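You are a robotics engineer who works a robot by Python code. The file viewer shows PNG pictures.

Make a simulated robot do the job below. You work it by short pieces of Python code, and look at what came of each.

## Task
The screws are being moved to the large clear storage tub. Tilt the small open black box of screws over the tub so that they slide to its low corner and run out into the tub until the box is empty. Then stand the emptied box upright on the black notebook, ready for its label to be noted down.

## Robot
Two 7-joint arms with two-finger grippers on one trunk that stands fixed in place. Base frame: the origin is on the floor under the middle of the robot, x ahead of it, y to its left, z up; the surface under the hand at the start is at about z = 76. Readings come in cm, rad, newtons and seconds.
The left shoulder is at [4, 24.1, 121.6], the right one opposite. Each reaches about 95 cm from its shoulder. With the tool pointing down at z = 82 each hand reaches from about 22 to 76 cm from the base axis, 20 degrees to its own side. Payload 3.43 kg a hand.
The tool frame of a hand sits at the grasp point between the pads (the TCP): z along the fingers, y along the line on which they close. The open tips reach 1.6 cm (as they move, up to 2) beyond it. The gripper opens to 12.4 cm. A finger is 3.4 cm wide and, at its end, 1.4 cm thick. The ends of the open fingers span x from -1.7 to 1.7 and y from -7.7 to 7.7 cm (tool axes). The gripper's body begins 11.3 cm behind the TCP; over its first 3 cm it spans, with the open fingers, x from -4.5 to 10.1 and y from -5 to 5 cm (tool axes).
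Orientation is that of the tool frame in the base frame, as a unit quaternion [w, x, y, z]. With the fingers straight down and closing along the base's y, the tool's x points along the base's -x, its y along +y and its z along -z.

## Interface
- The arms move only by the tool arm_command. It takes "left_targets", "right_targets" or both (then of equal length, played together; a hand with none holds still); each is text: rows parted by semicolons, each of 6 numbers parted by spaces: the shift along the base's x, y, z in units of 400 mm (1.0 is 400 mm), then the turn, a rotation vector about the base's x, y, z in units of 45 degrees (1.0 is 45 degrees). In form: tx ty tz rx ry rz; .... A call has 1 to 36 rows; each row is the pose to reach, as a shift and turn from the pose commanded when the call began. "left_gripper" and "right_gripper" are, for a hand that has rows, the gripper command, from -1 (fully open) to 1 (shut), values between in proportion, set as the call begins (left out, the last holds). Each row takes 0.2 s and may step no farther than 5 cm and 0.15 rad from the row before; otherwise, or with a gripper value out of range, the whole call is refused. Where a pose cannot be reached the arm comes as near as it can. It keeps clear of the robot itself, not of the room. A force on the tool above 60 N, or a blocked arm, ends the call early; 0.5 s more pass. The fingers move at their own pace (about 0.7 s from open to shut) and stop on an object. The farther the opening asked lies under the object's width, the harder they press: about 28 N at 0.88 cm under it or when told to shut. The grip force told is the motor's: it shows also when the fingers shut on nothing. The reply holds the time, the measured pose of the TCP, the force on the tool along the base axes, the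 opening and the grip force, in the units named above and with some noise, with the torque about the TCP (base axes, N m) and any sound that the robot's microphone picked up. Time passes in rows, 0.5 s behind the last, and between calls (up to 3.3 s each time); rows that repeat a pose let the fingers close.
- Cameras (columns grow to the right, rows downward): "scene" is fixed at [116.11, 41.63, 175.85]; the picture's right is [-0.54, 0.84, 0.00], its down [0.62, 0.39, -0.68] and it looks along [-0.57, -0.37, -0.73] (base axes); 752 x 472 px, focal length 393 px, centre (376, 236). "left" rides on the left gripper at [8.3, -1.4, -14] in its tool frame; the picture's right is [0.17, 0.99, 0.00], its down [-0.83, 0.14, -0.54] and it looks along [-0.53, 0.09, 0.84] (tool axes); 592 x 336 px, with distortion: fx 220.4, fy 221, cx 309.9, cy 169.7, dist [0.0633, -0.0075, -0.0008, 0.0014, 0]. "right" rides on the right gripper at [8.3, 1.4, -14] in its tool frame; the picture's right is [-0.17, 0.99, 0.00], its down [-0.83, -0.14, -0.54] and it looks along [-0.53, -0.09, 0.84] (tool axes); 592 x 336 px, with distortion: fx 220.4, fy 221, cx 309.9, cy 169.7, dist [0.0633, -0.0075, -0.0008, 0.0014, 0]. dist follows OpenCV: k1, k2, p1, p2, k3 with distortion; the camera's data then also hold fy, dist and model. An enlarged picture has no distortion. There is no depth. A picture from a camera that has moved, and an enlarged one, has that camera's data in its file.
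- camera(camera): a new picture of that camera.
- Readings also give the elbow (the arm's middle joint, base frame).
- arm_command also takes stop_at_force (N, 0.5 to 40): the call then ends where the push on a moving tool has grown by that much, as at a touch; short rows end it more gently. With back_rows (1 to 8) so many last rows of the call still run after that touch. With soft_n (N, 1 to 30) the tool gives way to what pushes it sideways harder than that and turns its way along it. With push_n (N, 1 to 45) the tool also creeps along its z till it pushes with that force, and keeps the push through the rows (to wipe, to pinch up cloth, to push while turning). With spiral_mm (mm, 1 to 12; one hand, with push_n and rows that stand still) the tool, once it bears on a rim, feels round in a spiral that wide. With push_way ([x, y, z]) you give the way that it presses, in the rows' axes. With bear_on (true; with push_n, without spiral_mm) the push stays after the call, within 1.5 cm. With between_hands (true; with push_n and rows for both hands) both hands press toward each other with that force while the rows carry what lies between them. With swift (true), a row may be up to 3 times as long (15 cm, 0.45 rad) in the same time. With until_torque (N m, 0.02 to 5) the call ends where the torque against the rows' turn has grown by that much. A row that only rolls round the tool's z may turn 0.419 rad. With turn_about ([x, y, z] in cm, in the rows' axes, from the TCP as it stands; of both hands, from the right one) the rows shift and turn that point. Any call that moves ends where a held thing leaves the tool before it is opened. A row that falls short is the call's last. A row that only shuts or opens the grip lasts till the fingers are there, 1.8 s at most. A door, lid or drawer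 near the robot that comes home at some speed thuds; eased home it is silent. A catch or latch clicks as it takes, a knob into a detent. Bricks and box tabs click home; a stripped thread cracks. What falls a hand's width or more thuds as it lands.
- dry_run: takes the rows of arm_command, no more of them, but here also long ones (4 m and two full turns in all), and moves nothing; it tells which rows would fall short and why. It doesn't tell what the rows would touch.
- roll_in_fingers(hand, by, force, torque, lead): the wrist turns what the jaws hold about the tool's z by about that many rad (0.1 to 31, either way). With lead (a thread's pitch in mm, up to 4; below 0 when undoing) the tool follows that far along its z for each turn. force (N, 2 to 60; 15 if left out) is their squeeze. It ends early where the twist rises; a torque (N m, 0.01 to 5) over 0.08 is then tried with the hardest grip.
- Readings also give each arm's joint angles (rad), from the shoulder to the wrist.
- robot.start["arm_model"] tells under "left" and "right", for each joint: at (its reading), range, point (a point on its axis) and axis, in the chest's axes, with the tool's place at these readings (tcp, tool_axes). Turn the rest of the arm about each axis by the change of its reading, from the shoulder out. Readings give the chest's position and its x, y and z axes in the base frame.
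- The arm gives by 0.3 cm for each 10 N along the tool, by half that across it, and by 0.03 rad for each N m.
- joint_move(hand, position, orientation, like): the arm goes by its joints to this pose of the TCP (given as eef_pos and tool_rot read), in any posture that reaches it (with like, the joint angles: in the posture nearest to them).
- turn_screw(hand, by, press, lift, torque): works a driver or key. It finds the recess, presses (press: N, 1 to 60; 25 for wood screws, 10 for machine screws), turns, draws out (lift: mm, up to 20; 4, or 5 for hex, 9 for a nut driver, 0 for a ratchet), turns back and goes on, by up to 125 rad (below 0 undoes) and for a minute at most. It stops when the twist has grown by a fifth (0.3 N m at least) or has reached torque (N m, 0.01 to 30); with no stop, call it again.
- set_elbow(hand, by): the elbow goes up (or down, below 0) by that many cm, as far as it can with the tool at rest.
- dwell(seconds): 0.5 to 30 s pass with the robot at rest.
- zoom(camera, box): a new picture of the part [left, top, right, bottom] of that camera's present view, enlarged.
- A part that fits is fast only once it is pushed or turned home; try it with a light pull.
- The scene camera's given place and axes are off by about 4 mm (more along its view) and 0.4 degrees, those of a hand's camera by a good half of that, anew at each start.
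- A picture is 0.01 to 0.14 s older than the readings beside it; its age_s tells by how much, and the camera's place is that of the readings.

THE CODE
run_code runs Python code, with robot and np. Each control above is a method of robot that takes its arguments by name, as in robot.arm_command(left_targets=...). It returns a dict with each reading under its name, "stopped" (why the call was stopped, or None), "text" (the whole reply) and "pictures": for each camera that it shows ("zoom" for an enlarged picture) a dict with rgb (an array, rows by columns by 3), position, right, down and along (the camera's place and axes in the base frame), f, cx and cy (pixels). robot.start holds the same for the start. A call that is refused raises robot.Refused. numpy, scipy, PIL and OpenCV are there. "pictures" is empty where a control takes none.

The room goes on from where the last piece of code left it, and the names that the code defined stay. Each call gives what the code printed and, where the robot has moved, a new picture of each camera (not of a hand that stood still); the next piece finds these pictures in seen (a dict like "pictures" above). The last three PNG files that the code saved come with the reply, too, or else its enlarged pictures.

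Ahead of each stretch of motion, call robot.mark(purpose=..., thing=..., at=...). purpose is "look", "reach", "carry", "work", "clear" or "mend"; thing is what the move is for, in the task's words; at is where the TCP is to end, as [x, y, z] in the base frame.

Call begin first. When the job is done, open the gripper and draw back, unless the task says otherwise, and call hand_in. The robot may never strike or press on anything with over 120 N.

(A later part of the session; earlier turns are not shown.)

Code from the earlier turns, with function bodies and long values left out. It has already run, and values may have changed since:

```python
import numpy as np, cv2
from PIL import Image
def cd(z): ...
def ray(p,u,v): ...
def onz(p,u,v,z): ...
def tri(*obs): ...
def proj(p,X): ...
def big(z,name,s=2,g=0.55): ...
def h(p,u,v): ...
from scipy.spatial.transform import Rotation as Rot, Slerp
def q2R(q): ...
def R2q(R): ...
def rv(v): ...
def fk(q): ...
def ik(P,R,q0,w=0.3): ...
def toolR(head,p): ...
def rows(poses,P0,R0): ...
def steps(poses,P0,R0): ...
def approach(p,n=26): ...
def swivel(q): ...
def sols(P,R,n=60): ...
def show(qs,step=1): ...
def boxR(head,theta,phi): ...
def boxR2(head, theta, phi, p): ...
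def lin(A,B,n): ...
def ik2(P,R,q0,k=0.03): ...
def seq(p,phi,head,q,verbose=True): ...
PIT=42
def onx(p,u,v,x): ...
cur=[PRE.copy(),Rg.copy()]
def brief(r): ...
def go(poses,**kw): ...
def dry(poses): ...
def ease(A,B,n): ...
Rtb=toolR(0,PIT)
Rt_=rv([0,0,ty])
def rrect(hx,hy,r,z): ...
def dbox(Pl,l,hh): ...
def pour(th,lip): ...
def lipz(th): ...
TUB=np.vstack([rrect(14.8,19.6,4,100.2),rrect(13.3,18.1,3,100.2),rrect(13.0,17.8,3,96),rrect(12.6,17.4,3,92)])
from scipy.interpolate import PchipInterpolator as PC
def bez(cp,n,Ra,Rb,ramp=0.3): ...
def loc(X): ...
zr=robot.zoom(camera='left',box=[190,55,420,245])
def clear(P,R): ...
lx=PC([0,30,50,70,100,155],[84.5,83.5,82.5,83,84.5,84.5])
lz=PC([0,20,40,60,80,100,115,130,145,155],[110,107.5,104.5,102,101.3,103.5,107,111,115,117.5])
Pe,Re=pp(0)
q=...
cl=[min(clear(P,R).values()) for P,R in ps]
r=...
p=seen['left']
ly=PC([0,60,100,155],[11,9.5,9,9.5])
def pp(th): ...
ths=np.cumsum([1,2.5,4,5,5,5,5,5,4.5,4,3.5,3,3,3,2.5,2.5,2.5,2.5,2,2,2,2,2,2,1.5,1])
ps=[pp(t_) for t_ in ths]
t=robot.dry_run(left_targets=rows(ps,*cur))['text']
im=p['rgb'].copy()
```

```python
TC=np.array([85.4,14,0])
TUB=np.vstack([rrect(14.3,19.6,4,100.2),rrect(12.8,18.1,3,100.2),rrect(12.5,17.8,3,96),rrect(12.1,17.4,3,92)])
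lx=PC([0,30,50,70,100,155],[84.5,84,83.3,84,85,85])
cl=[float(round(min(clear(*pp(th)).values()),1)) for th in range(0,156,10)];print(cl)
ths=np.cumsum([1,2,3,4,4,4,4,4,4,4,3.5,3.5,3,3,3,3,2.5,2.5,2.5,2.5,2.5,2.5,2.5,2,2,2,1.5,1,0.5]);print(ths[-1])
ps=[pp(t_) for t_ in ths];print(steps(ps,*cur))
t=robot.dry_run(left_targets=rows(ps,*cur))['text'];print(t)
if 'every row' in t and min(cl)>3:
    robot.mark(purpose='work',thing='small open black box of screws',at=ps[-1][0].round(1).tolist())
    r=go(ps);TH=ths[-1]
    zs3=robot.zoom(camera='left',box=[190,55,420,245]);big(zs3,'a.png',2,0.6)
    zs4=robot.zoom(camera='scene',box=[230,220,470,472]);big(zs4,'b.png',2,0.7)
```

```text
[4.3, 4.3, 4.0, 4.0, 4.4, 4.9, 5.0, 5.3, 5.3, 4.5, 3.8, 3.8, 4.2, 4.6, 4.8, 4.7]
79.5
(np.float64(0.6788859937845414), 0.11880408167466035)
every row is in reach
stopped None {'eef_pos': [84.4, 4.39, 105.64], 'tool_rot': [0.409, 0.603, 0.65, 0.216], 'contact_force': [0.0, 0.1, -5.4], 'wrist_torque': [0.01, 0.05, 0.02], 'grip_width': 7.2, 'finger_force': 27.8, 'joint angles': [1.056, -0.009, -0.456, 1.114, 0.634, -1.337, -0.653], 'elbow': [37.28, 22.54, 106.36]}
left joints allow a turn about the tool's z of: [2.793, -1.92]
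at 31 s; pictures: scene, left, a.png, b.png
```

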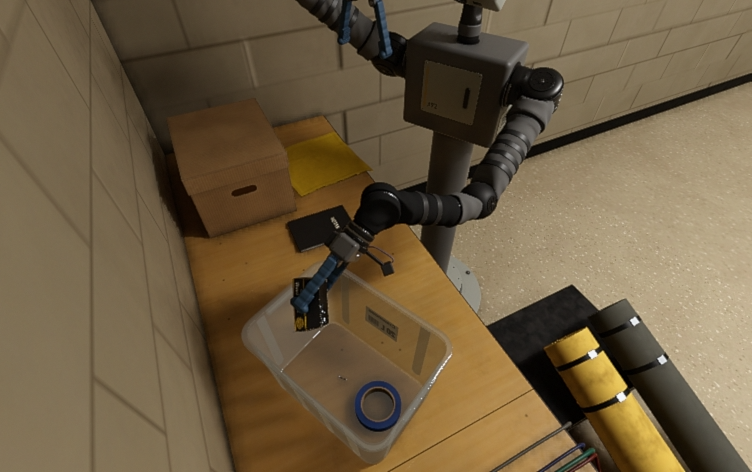

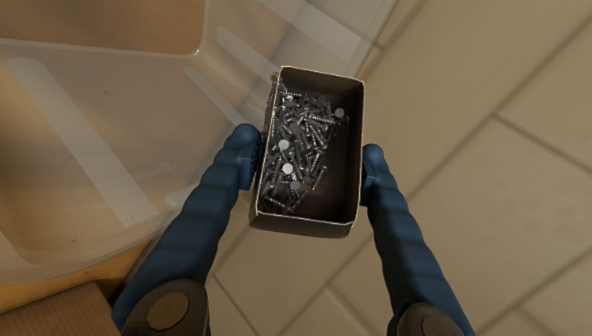

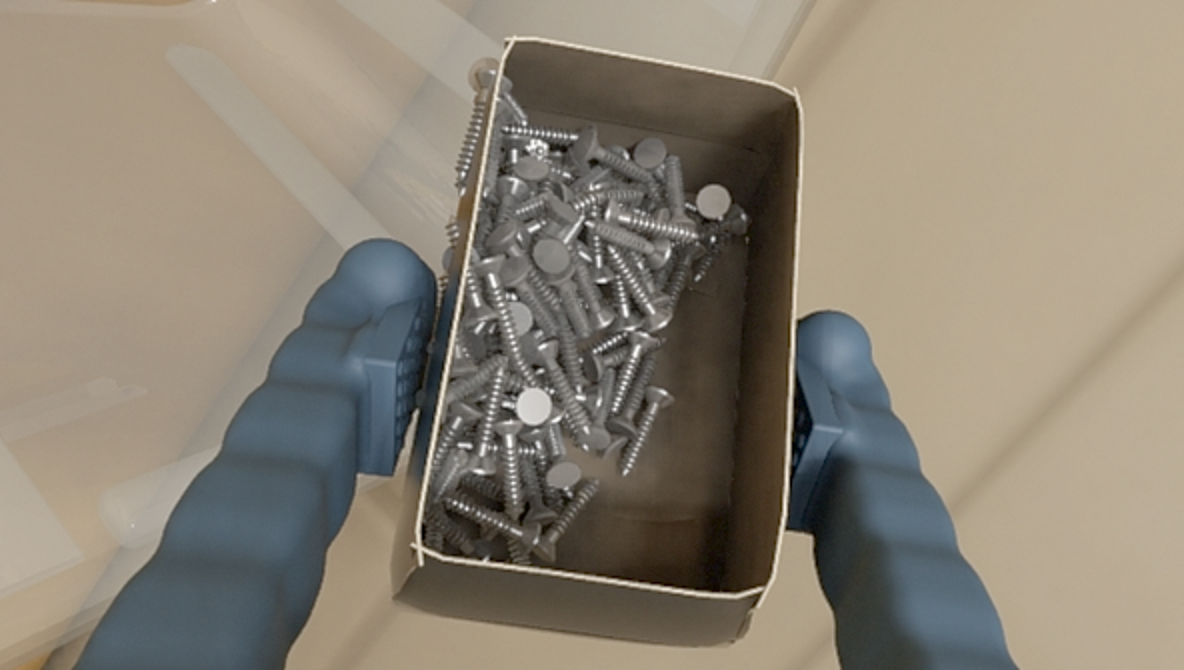

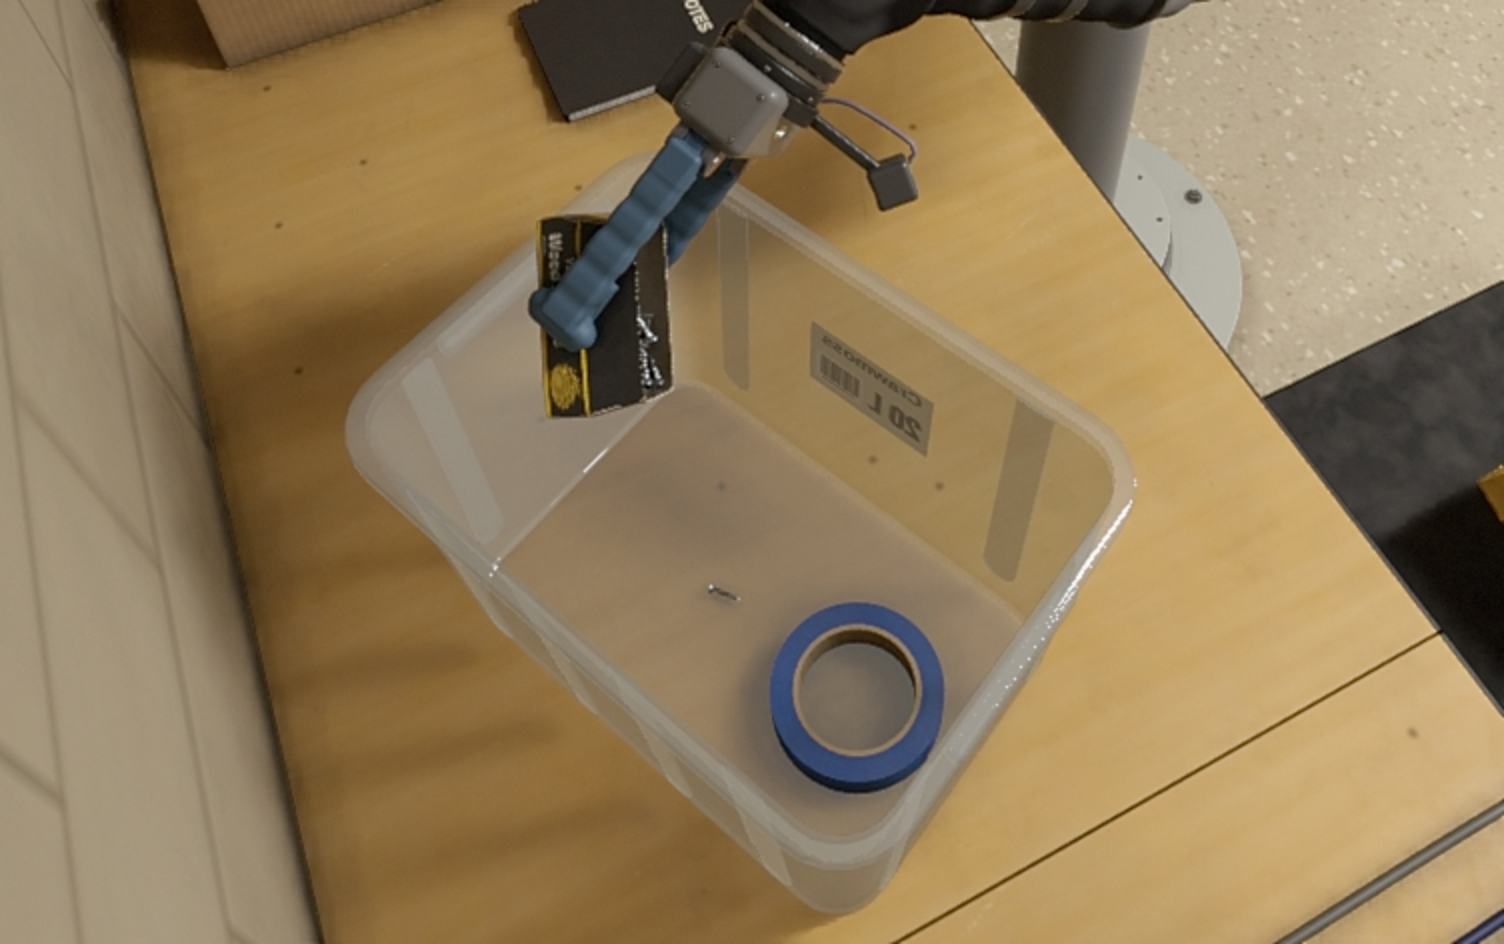

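```python
ths=TH+np.cumsum([0.5,1]+[1.4]*28+[1,0.5]);print(ths[-1])
ps=[pp(t_) for t_ in ths];print(steps(ps,*cur))
t=robot.dry_run(left_targets=rows(ps,*cur))['text'];print(t)
if 'every row' in t:
    robot.mark(purpose='work',thing='small open black box of screws',at=ps[-1][0].round(1).tolist())
    r=go(ps);TH=ths[-1]
    zs3=robot.zoom(camera='left',box=[190,55,420,245]);big(zs3,'a.png',2,0.6)
    zs4=robot.zoom(camera='scene',box=[230,200,470,472]);big(zs4,'b.png',2,0.7)
```

```text
121.69999999999999
(np.float64(0.4200784970321969), 0.026903357763230846)
every row is in reach
stopped None {'eef_pos': [83.09, 7.62, 114.82], 'tool_rot': [0.677, 0.343, 0.631, 0.16], 'contact_force': [-0.3, -0.5, -3.6], 'wrist_torque': [0.02, 0.04, 0.03], 'grip_width': 7.2, 'finger_force': 27.1, 'joint angles': [0.806, 0.005, -0.293, 1.436, 0.312, -0.782, -0.403], 'elbow': [32.28, 23.14, 98.63]}
left joints allow a turn about the tool's z of: [5.061, -0.873]
at 38 s; pictures: scene, left, a.png, b.png
```

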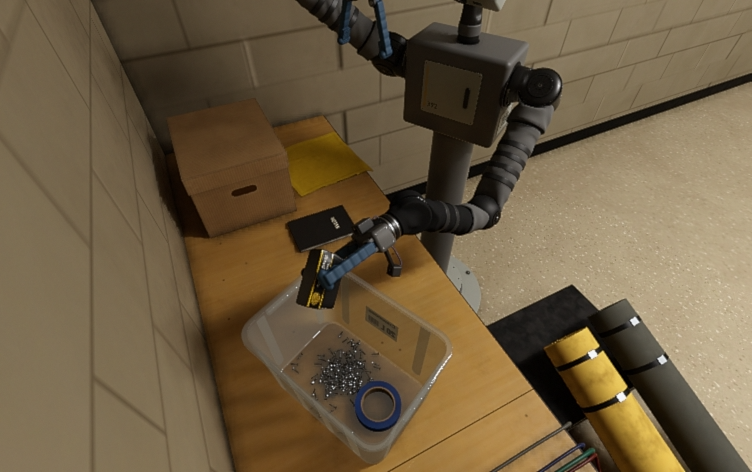

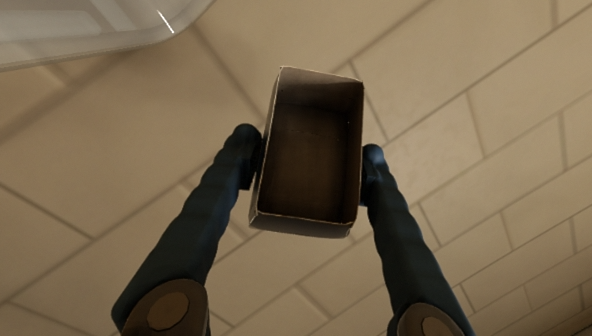

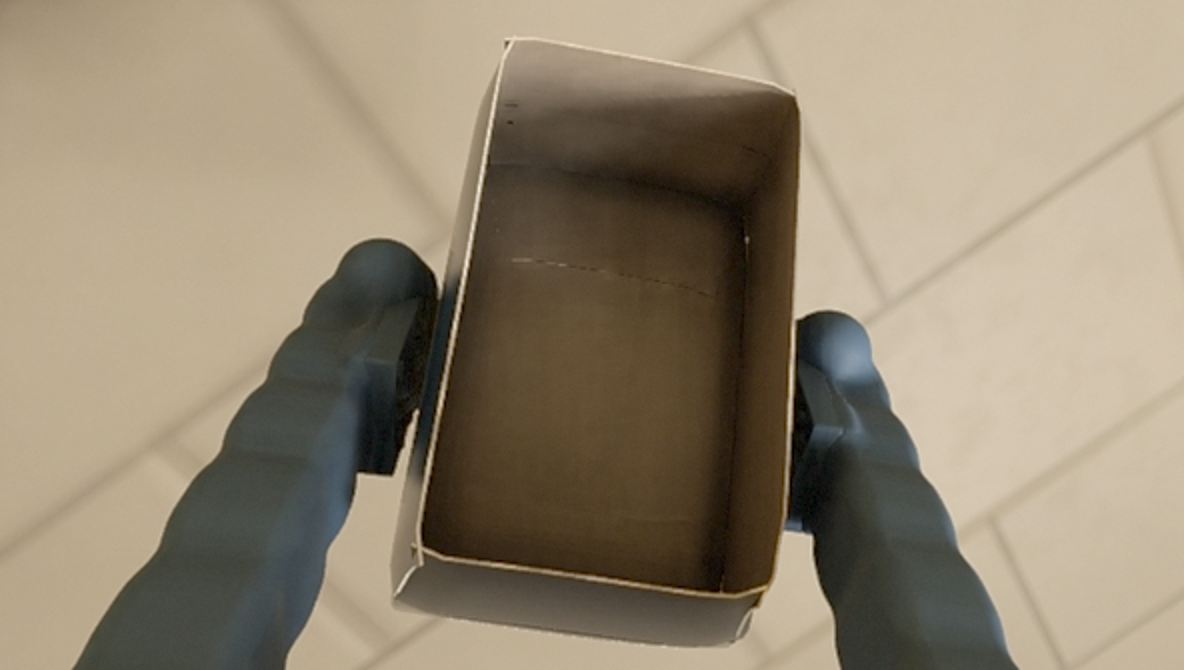

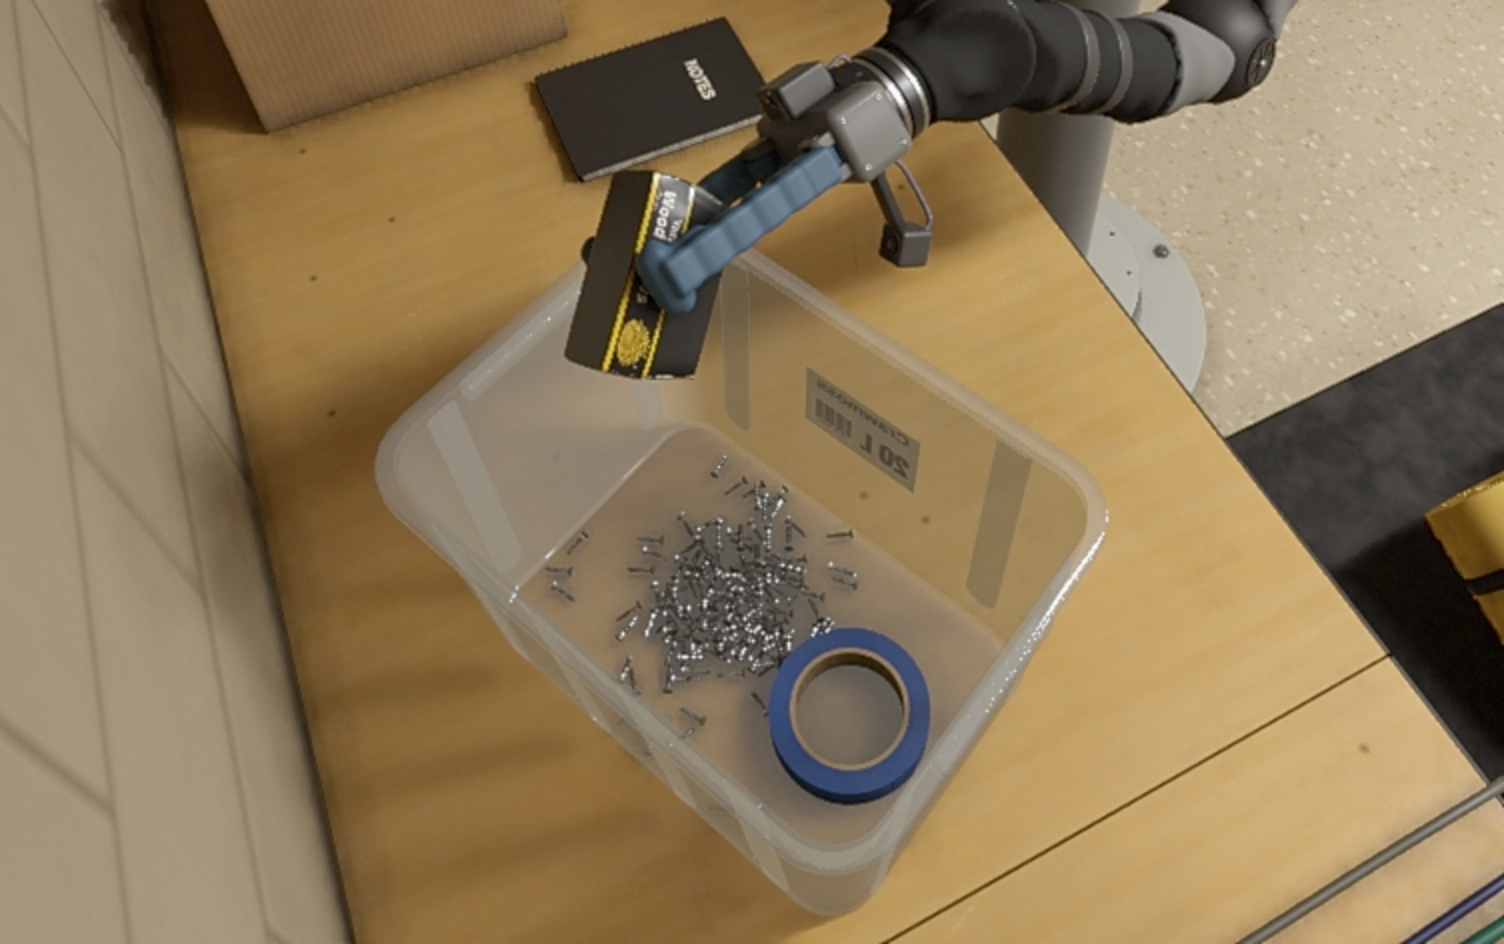

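```python
zu=robot.zoom(camera='left',box=[240,60,330,150]);big(zu,'a.png',2,0.4)
zv=robot.zoom(camera='left',box=[230,150,330,245]);big(zv,'b.png',2,0.4)
zw=robot.zoom(camera='right',box=[380,180,520,290]);big(zw,'c.png',2,0.6)
print(proj(robot.start['pictures']['right'],r['left_eef_pos']),(cur[1]@Rtb.T).round(2))
```

```text
[469.32446945 277.35330552] [[ 0.82 -0.22 -0.54]
 [ 0.25 -0.71  0.66]
 [-0.52 -0.67 -0.53]]
at 38 s; pictures: a.png, b.png, c.png
```

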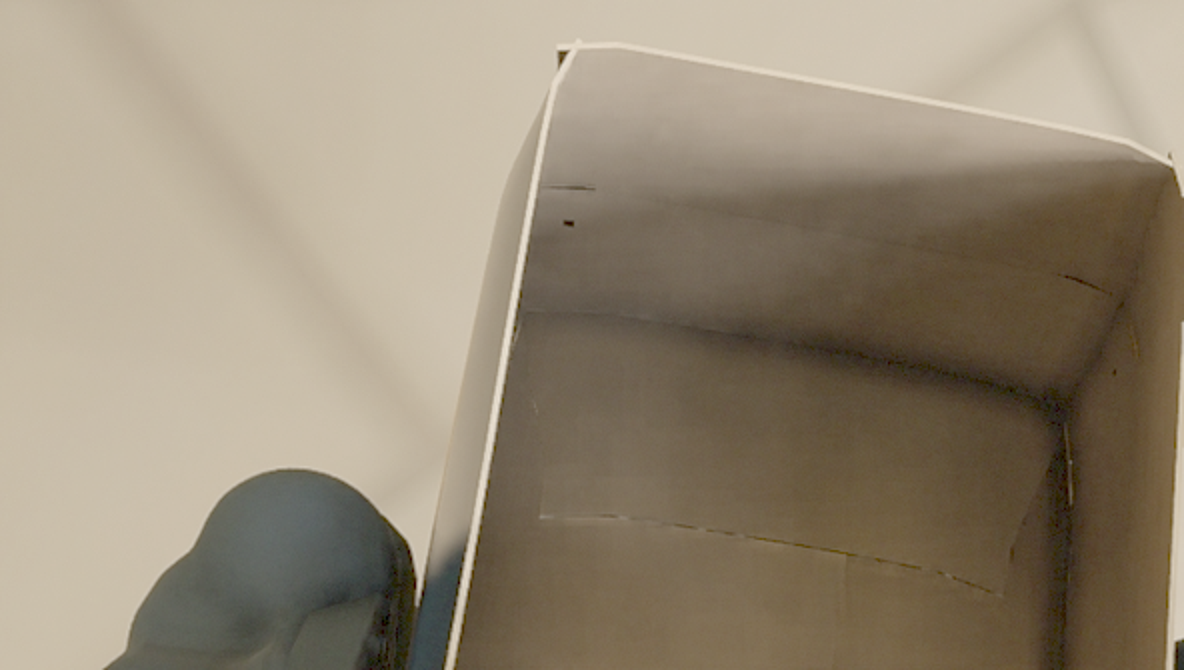

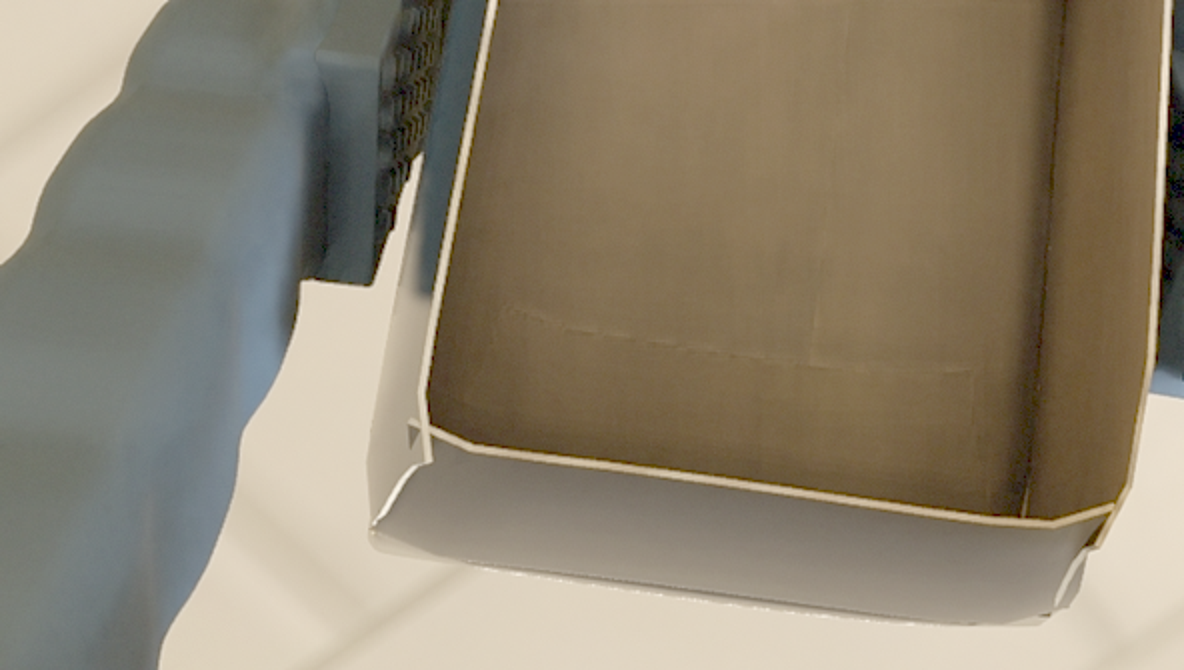

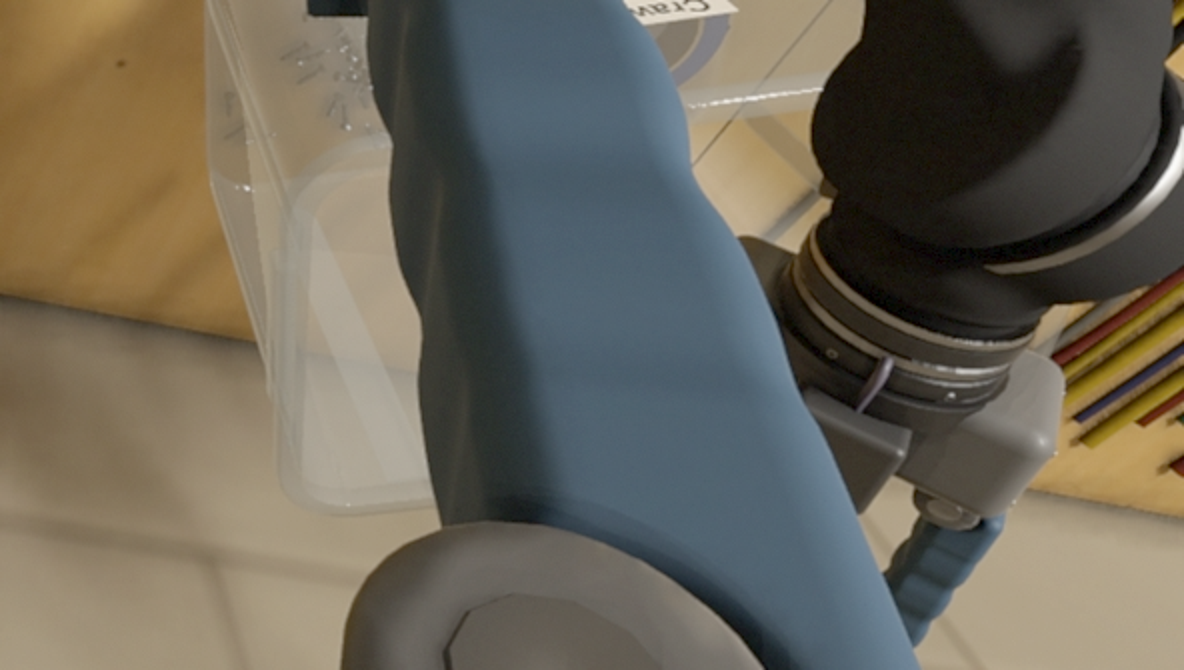

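```python
NB=np.mean([[32.45,-26.18],[40.41,-13.76],[58.02,-24.76],[50.32,-37.36]],0);HN=-32
an=np.array([np.cos(np.radians(HN)),np.sin(np.radians(HN)),0]);bn=np.array([-an[1],an[0],0])
Rn=toolR(HN,PIT);HOV=np.r_[NB,81.0]-0.45*an
n=34
pos=bez(np.array([cur[0],[66,4,113],HOV+[1,2,25],HOV]),n,np.eye(3),np.eye(3),ramp=0.42)
sl=Slerp([0,1],Rot.from_matrix([cur[1],Rn]));print(Rot.from_matrix(Rn@cur[1].T).magnitude())
tt=np.linspace(0,1,400);v=np.sin(np.pi/2*np.clip(np.minimum(tt,1-tt)/0.25,0,1));U=np.cumsum(v);U/=U[-1]
ps=[(pos[i][0],sl(min(1,np.interp(min(1,(i+1)/23),tt,U))).as_matrix()) for i in range(n)]
q=np.array(r['left_joint angles'])
for i,(P,R) in enumerate(ps):
    q,e=ik2(P,R,q)
    if i%2: print(i,P.round(1),'tilt %.0f'%np.degrees(np.arccos(np.clip((R@Rtb.T)[2,2],-1,1))),'tub %.1f'%min(clear(P,R).values()),'wrist',fk(q)[2][5].round(0),'to right hand %.0f'%np.linalg.norm(fk(q)[2][5]-[29,-11,133]),q.round(1))
cl=[min(clear(P,R).values()) for P,R in ps];print(min(cl),steps(ps,*cur))
t=robot.dry_run(left_targets=rows(ps,*cur))['text'];print(t)
if 'every row' in t and min(cl)>3.5 and steps(ps,*cur)[1]<0.15:
    robot.mark(purpose='carry',thing='emptied box',at=(HOV-[0,0,1.3]).round(1).tolist())
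    r=go(ps)
    zs3=robot.zoom(camera='left',box=[190,55,420,245]);big(zs3,'a.png',2,0.6)
    zs4=robot.zoom(camera='scene',box=[275,180,385,260]);big(zs4,'b.png',2,0.6)
```

```text
2.5689461927029558
1 [ 82.6   7.5 114.8] tilt 119 tub 4.5 wrist [ 59.  14. 116.] to right hand 43 [ 0.8  0.1 -0.4  1.5  0.4 -0.8 -0.4]
3 [ 80.9   7.  114.6] tilt 112 tub 5.6 wrist [ 58.  16. 116.] to right hand 43 [ 0.8  0.2 -0.5  1.5  0.5 -0.8 -0.5]
5 [ 78.1   5.9 114.2] tilt 101 tub 7.4 wrist [ 56.  17. 116.] to right hand 42 [ 0.9  0.3 -0.6  1.6  0.6 -0.8 -0.7]
7 [ 74.7   4.2 113.5] tilt 89 tub 7.9 wrist [ 54.  17. 117.] to right hand 41 [ 0.9  0.4 -0.8  1.7  0.7 -0.8 -0.8]
9 [ 70.8   1.7 112.5] tilt 76 tub 6.3 wrist [ 51.  16. 118.] to right hand 38 [ 1.   0.5 -0.9  1.8  0.8 -0.9 -0.9]
11 [ 66.7  -1.4 111.2] tilt 62 tub 5.5 wrist [ 48.  13. 119.] to right hand 34 [ 1.1  0.5 -1.   1.9  0.8 -1.  -1.1]
13 [ 62.7  -4.8 109.4] tilt 49 tub 5.9 wrist [ 45.  10. 119.] to right hand 30 [ 1.1  0.5 -1.1  2.   0.9 -1.1 -1.1]
15 [ 59.   -8.5 107.3] tilt 35 tub 8.3 wrist [ 43.   5. 119.] to right hand 25 [ 1.2  0.4 -1.2  2.   0.9 -1.3 -1.2]
17 [ 55.5 -12.1 104.7] tilt 21 tub 12.0 wrist [ 40.   0. 119.] to right hand 21 [ 1.3  0.3 -1.3  2.   1.  -1.5 -1.3]
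19 [ 52.4 -15.6 101.6] tilt 8 tub 16.0 wrist [ 37.  -5. 117.] to right hand 19 [ 1.3  0.2 -1.5  2.   1.  -1.6 -1.3]
21 [ 49.7 -18.8  97.9] tilt 1 tub 20.2 wrist [ 34.  -9. 114.] to right hand 20 [ 1.3  0.1 -1.6  1.9  1.  -1.7 -1.3]
23 [ 47.6 -21.5  93.9] tilt 0 tub 24.2 wrist [ 32. -12. 110.] to right hand 23 [ 1.2  0.  -1.6  1.9  0.9 -1.7 -1.3]
25 [ 46.2 -23.3  89.9] tilt 0 tub 27.6 wrist [ 31. -14. 106.] to right hand 27 [ 1.2 -0.1 -1.7  1.8  0.8 -1.6 -1.3]
27 [ 45.4 -24.4  86.2] tilt 0 tub 29.7 wrist [ 30. -15. 103.] to right hand 31 [ 1.1 -0.1 -1.7  1.7  0.7 -1.6 -1.3]
29 [ 45.1 -25.   83.4] tilt 0 tub 30.3 wrist [ 30. -15. 100.] to right hand 34 [ 1.  -0.1 -1.7  1.7  0.7 -1.6 -1.3]
31 [ 44.9 -25.2  81.6] tilt 0 tub 30.6 wrist [ 30. -16.  98.] to right hand 35 [ 1.  -0.1 -1.7  1.6  0.6 -1.5 -1.3]
33 [ 44.9 -25.3  81. ] tilt 0 tub 30.7 wrist [ 29. -16.  97.] to right hand 36 [ 1.  -0.1 -1.7  1.6  0.6 -1.5 -1.3]
4.353933084989172 (np.float64(2.8175037145130406), 0.13649378282545335)
every row is in reach
stopped None {'eef_pos': [44.79, -25.22, 80.86], 'tool_rot': [0.112, 0.879, -0.249, 0.39], 'contact_force': [0.9, 0.1, -2.2], 'wrist_torque': [0.02, 0.01, 0.02], 'grip_width': 7.2, 'finger_force': 27.6, 'joint angles': [1.012, -0.108, -1.766, 1.607, 0.623, -1.508, -1.285], 'elbow': [34.19, 16.98, 102.04]}
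left joints allow a turn about the tool's z of: [2.269, -1.745]
at 45 s; pictures: scene, left, a.png, b.png
```

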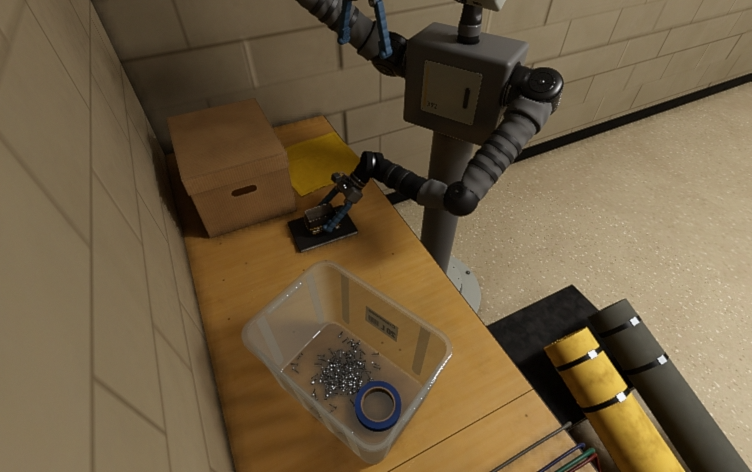

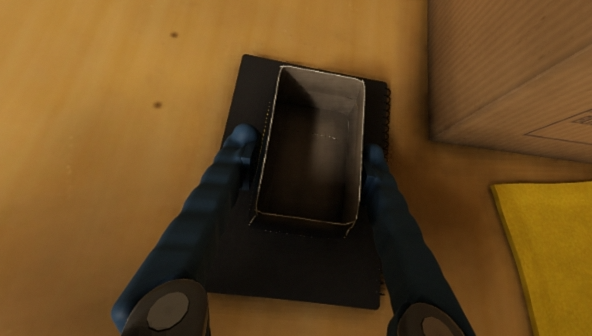

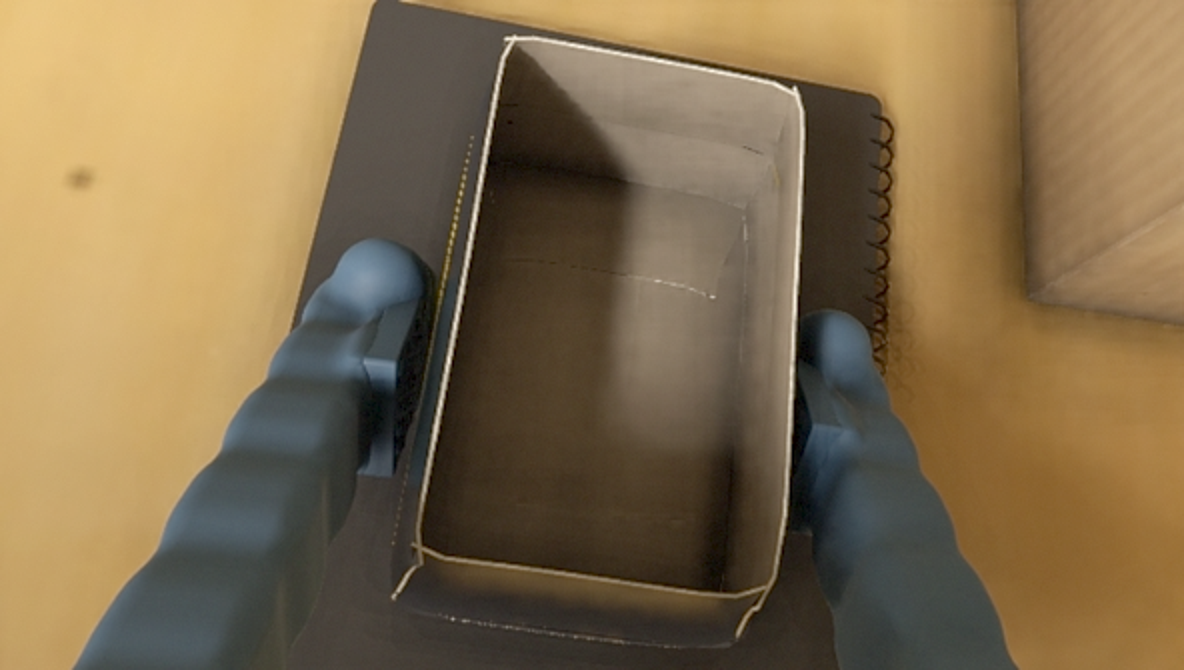

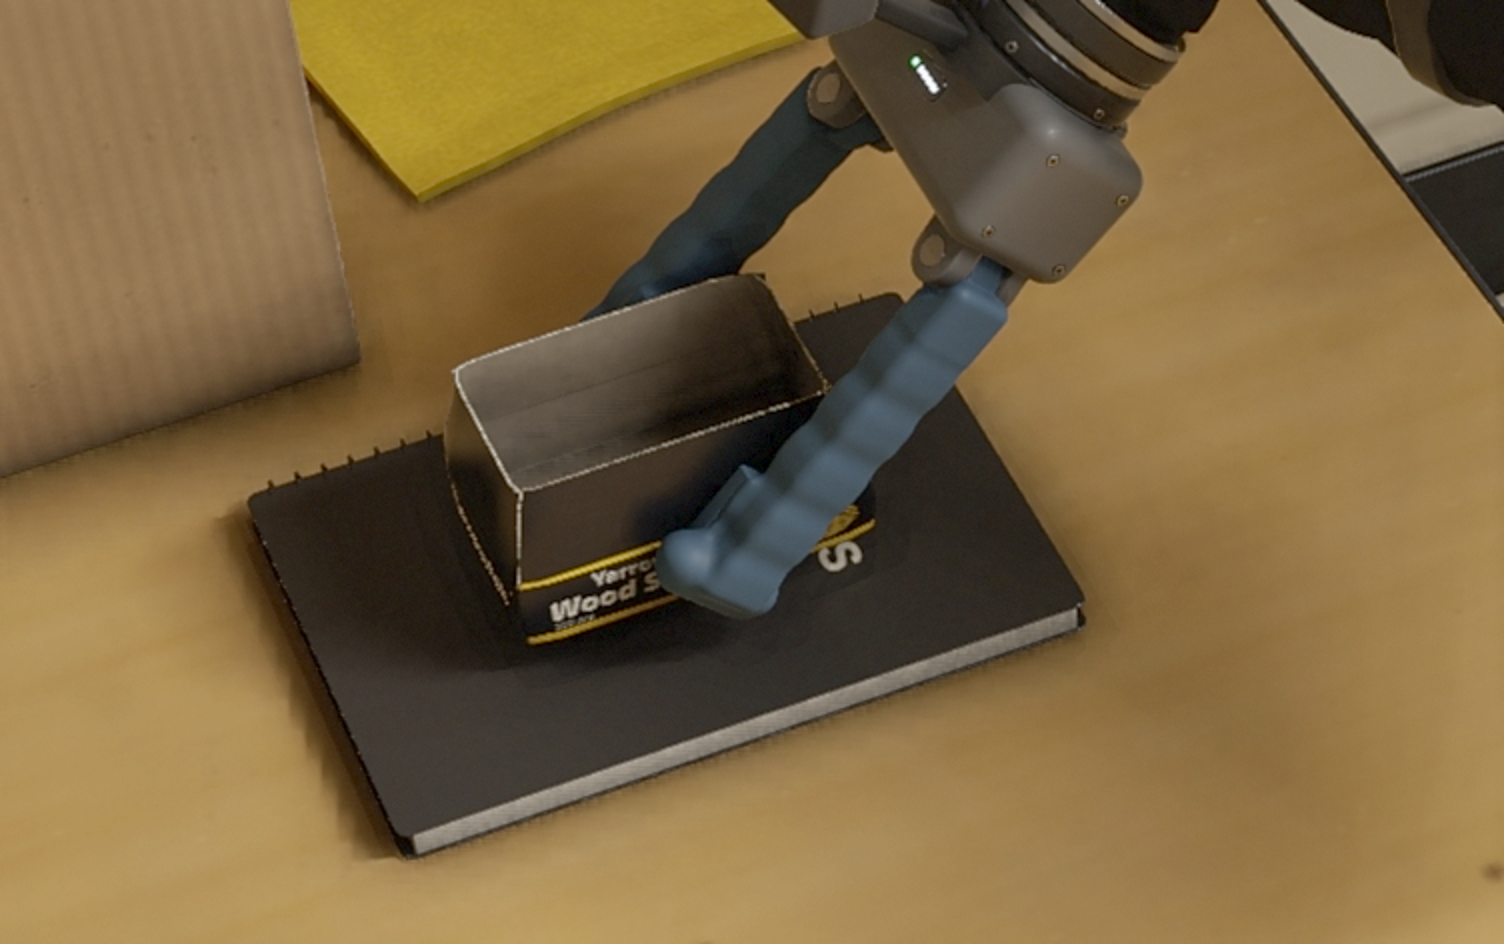

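```python
r=go(lin(cur,(cur[0]-[0,0,2.0],cur[1]),9),stop_at_force=3)
```

```text
stopped stopped in row 8 (left hand): the force on the tool changed by as much as was asked; the commanded pose now lies on the row's line, as far along as the tool got {'eef_pos': [44.97, -25.37, 79.62], 'tool_rot': [0.112, 0.879, -0.249, 0.391], 'contact_force': [0.7, -0.3, -2.5], 'wrist_torque': [-0.05, -0.04, 0.01], 'grip_width': 7.2, 'finger_force': 27.3, 'joint angles': [0.998, -0.113, -1.784, 1.581, 0.59, -1.48, -1.281], 'elbow': [33.85, 16.99, 101.3]}
left joints allow a turn about the tool's z of: [2.269, -1.745]
stopped in row 8 (left hand): the force on the tool changed by as much as was asked; the commanded pose now lies on the row's line, as far along as the tool got
at 47 s; pictures: scene, left
```

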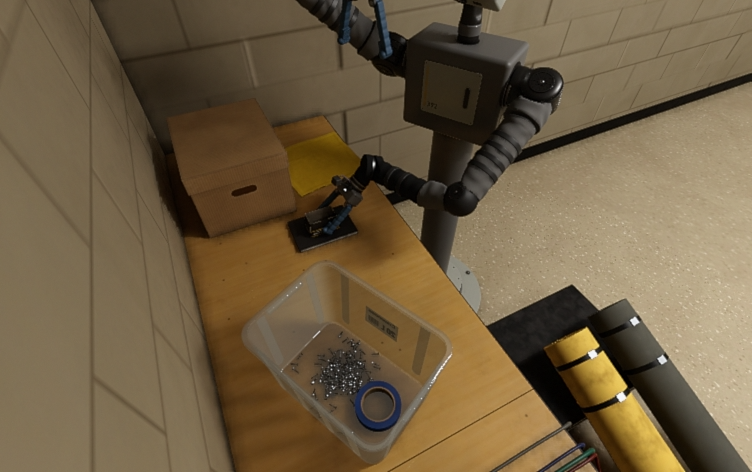

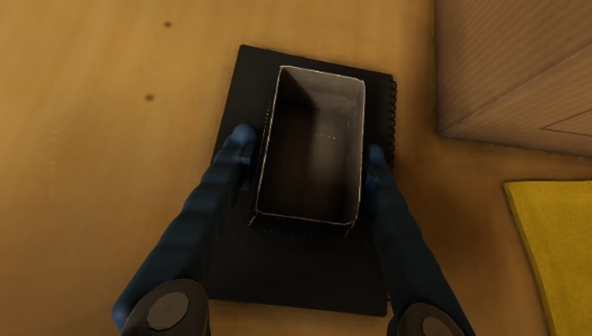

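```python
END=cur[0]+[0,0,15]-6*an+2*bn
ps=bez(np.array([cur[0],cur[0]+[0,0,6],cur[0]+[0,0,11]-2*an,END]),10,cur[1],cur[1],ramp=0.45)
t=robot.dry_run(left_targets=rows(ps,*cur))['text'];print(t,[p.round(1).tolist() for p,_ in ps])
if 'every row' in t:
    robot.mark(purpose='clear',thing='emptied box',at=END.round(1).tolist())
    r=go([(cur[0].copy(),cur[1].copy())],left_gripper=-1.0)
    if r['left_grip_width']>9.5:
        r=go(ps)
    za1=robot.zoom(camera='left',box=[200,110,420,300]);big(za1,'a.png',2,0.6)
    za2=robot.zoom(camera='scene',box=[275,180,385,260]);big(za2,'b.png',2,0.6)
    za3=robot.zoom(camera='scene',box=[170,200,560,472]);big(za3,'c.png',2,0.8)
```

```text
every row is in reach [[45.0, -25.4, 80.1], [44.9, -25.3, 81.3], [44.8, -25.2, 83.2], [44.4, -24.9, 85.5], [43.8, -24.4, 87.9], [43.1, -23.5, 90.1], [42.3, -22.5, 92.0], [41.6, -21.5, 93.5], [41.1, -20.8, 94.3], [40.9, -20.5, 94.6]]
stopped None {'eef_pos': [44.99, -25.38, 79.66], 'tool_rot': [0.111, 0.879, -0.248, 0.391], 'contact_force': [-0.1, 0.1, -0.8], 'mean force': [0.19, 0.17, -0.75], 'wrist_torque': [-0.04, -0.05, 0.04], 'grip_width': 12.39, 'finger_force': 0.2, 'joint angles': [0.998, -0.113, -1.784, 1.58, 0.59, -1.48, -1.281], 'elbow': [33.66, 16.7, 101.56]}
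left joints allow a turn about the tool's z of: [2.269, -1.745]
stopped None {'eef_pos': [40.82, -20.31, 94.53], 'tool_rot': [0.112, 0.879, -0.249, 0.391], 'contact_force': [-0.4, -0.3, -0.9], 'wrist_torque': [0.02, 0.02, 0.01], 'grip_width': 12.39, 'finger_force': 0.1, 'joint angles': [1.086, -0.023, -1.557, 2.033, 0.969, -2.002, -1.159], 'elbow': [36.45, 20.02, 104.79]}
left joints allow a turn about the tool's z of: [2.443, -1.745]
at 51 s; pictures: scene, left, a.png, b.png, c.png
```

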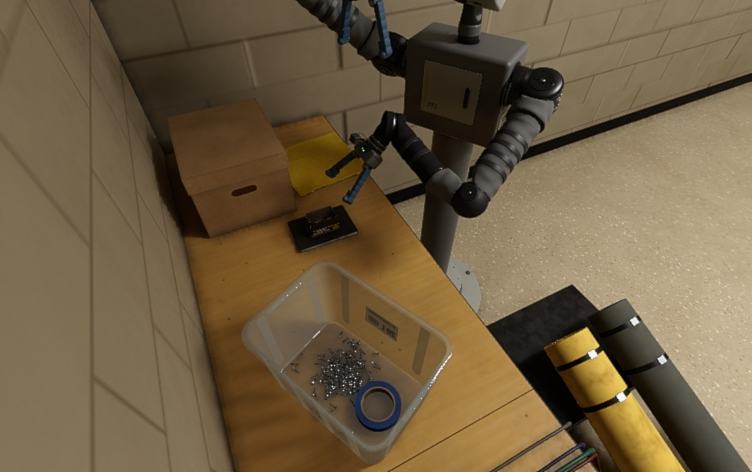

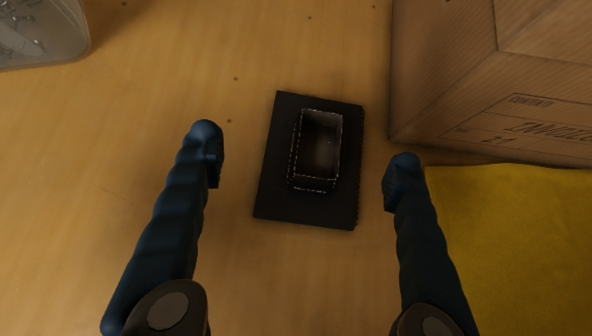

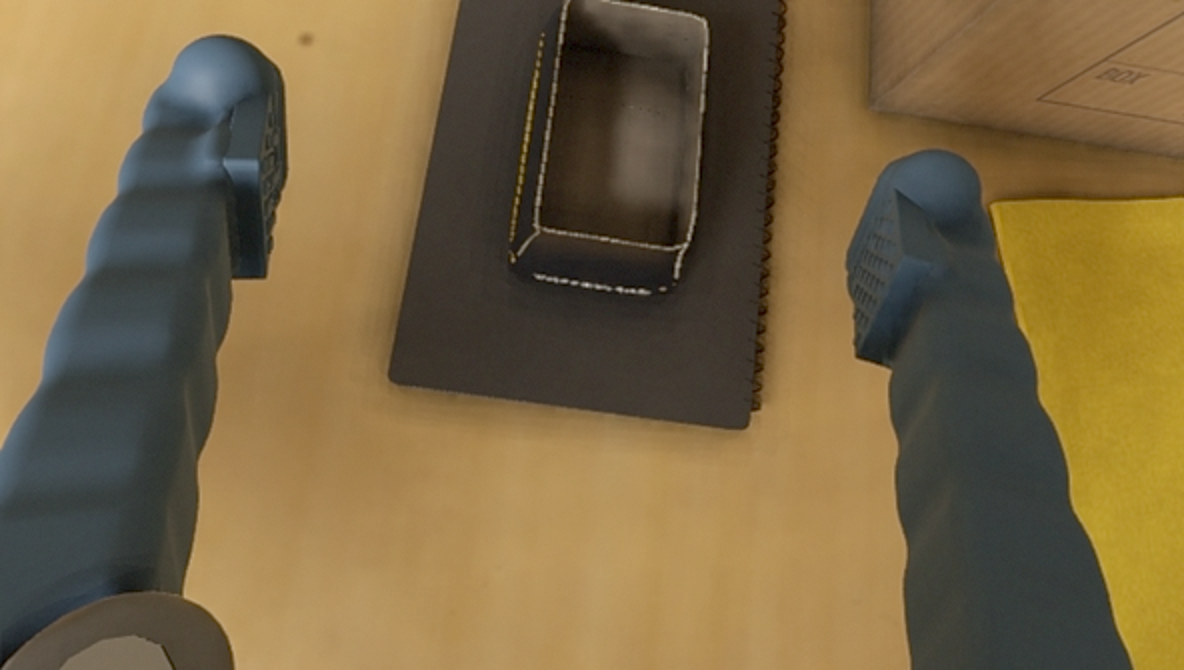

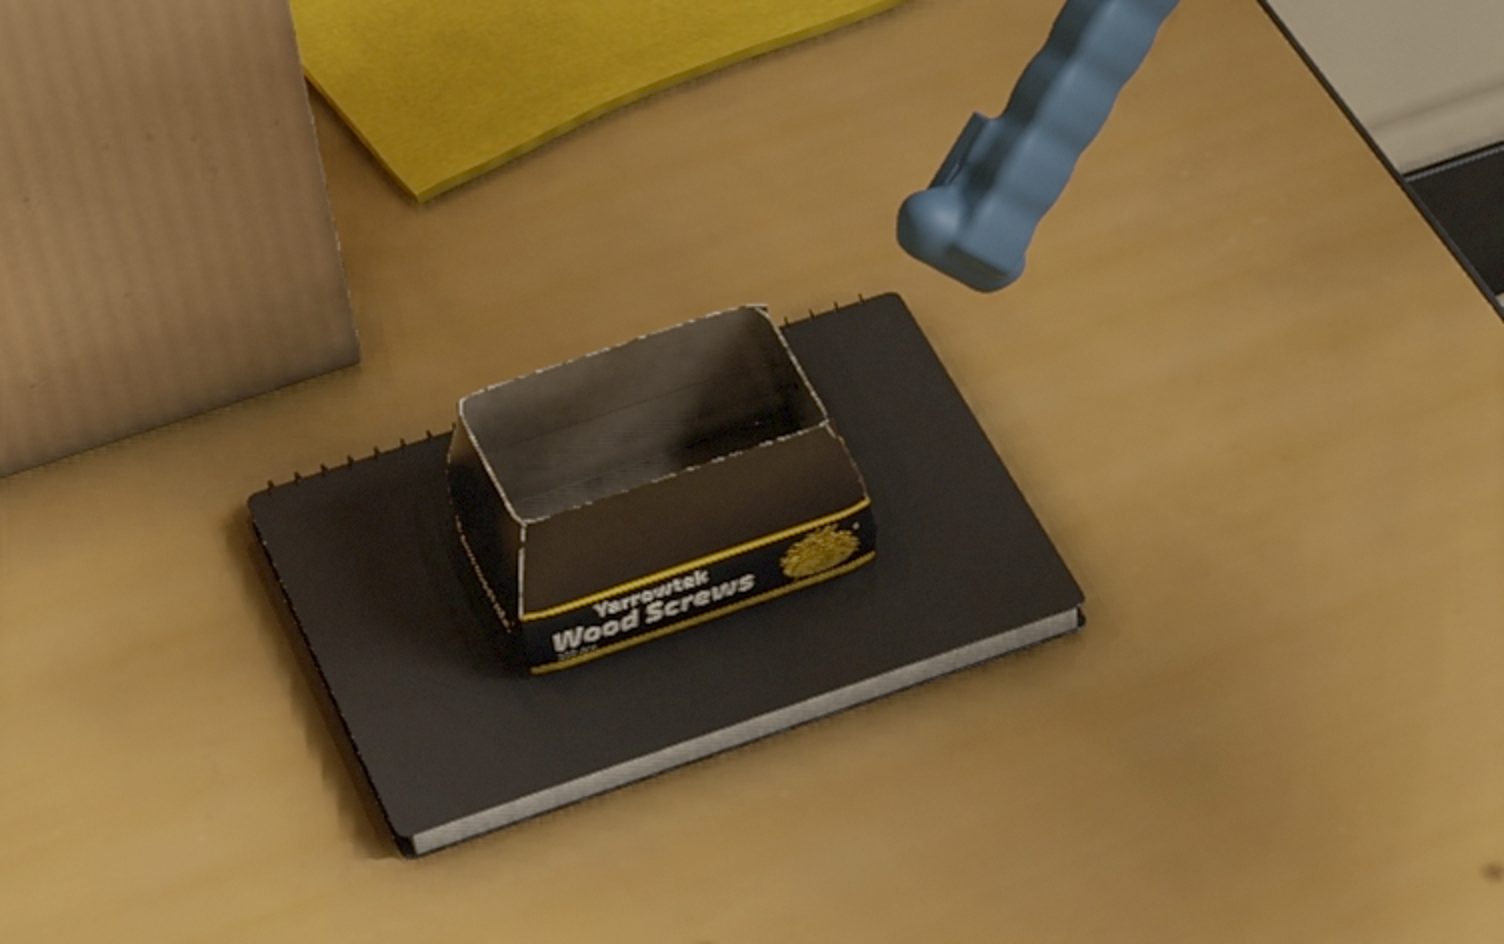

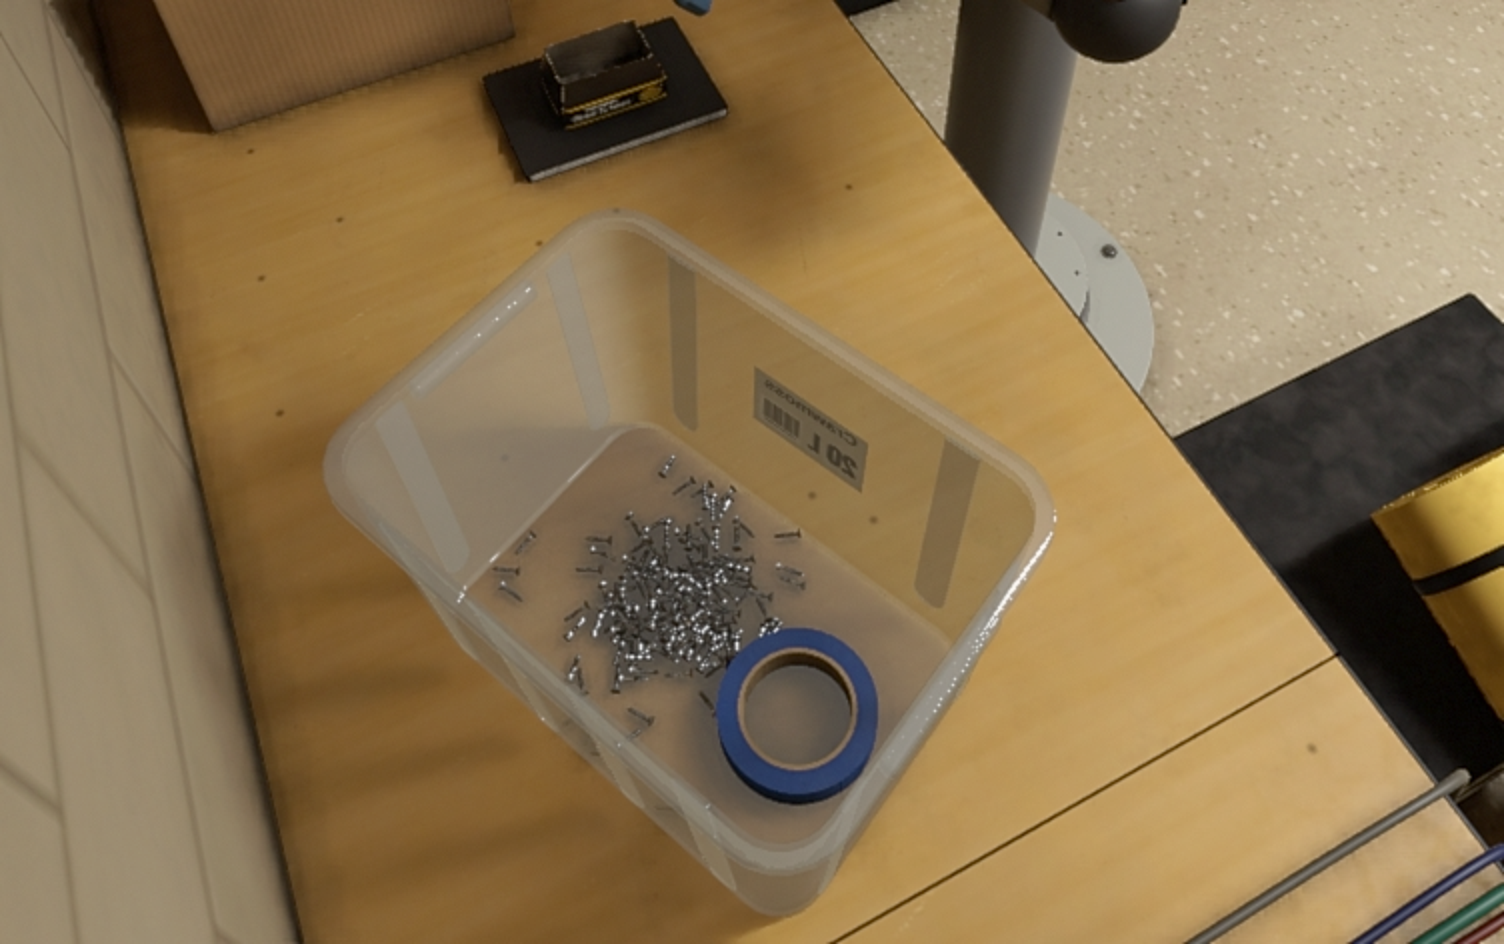

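```python
y1=robot.zoom(camera='scene',box=[275,350,375,445]);big(y1,'a.png',2,0.7)
y2=robot.zoom(camera='left',box=[280,100,352,200]);big(y2,'b.png',2,0.45)
y3=robot.zoom(camera='right',box=[240,20,480,280]);big(y3,'c.png',2,0.7)
for u,v in [(560,725),(595,750)]:
    X=onz(cd(za3),u/2,v/2,76.8);print(X.round(1),((X-TC)@Rt_).round(1))
```

```text
[95.8  9.5 76.8] [10.7 -3.6 76.8]
[95.8 12.6 76.8] [10.5 -0.5 76.8]
at 51 s; pictures: a.png, b.png, c.png
```

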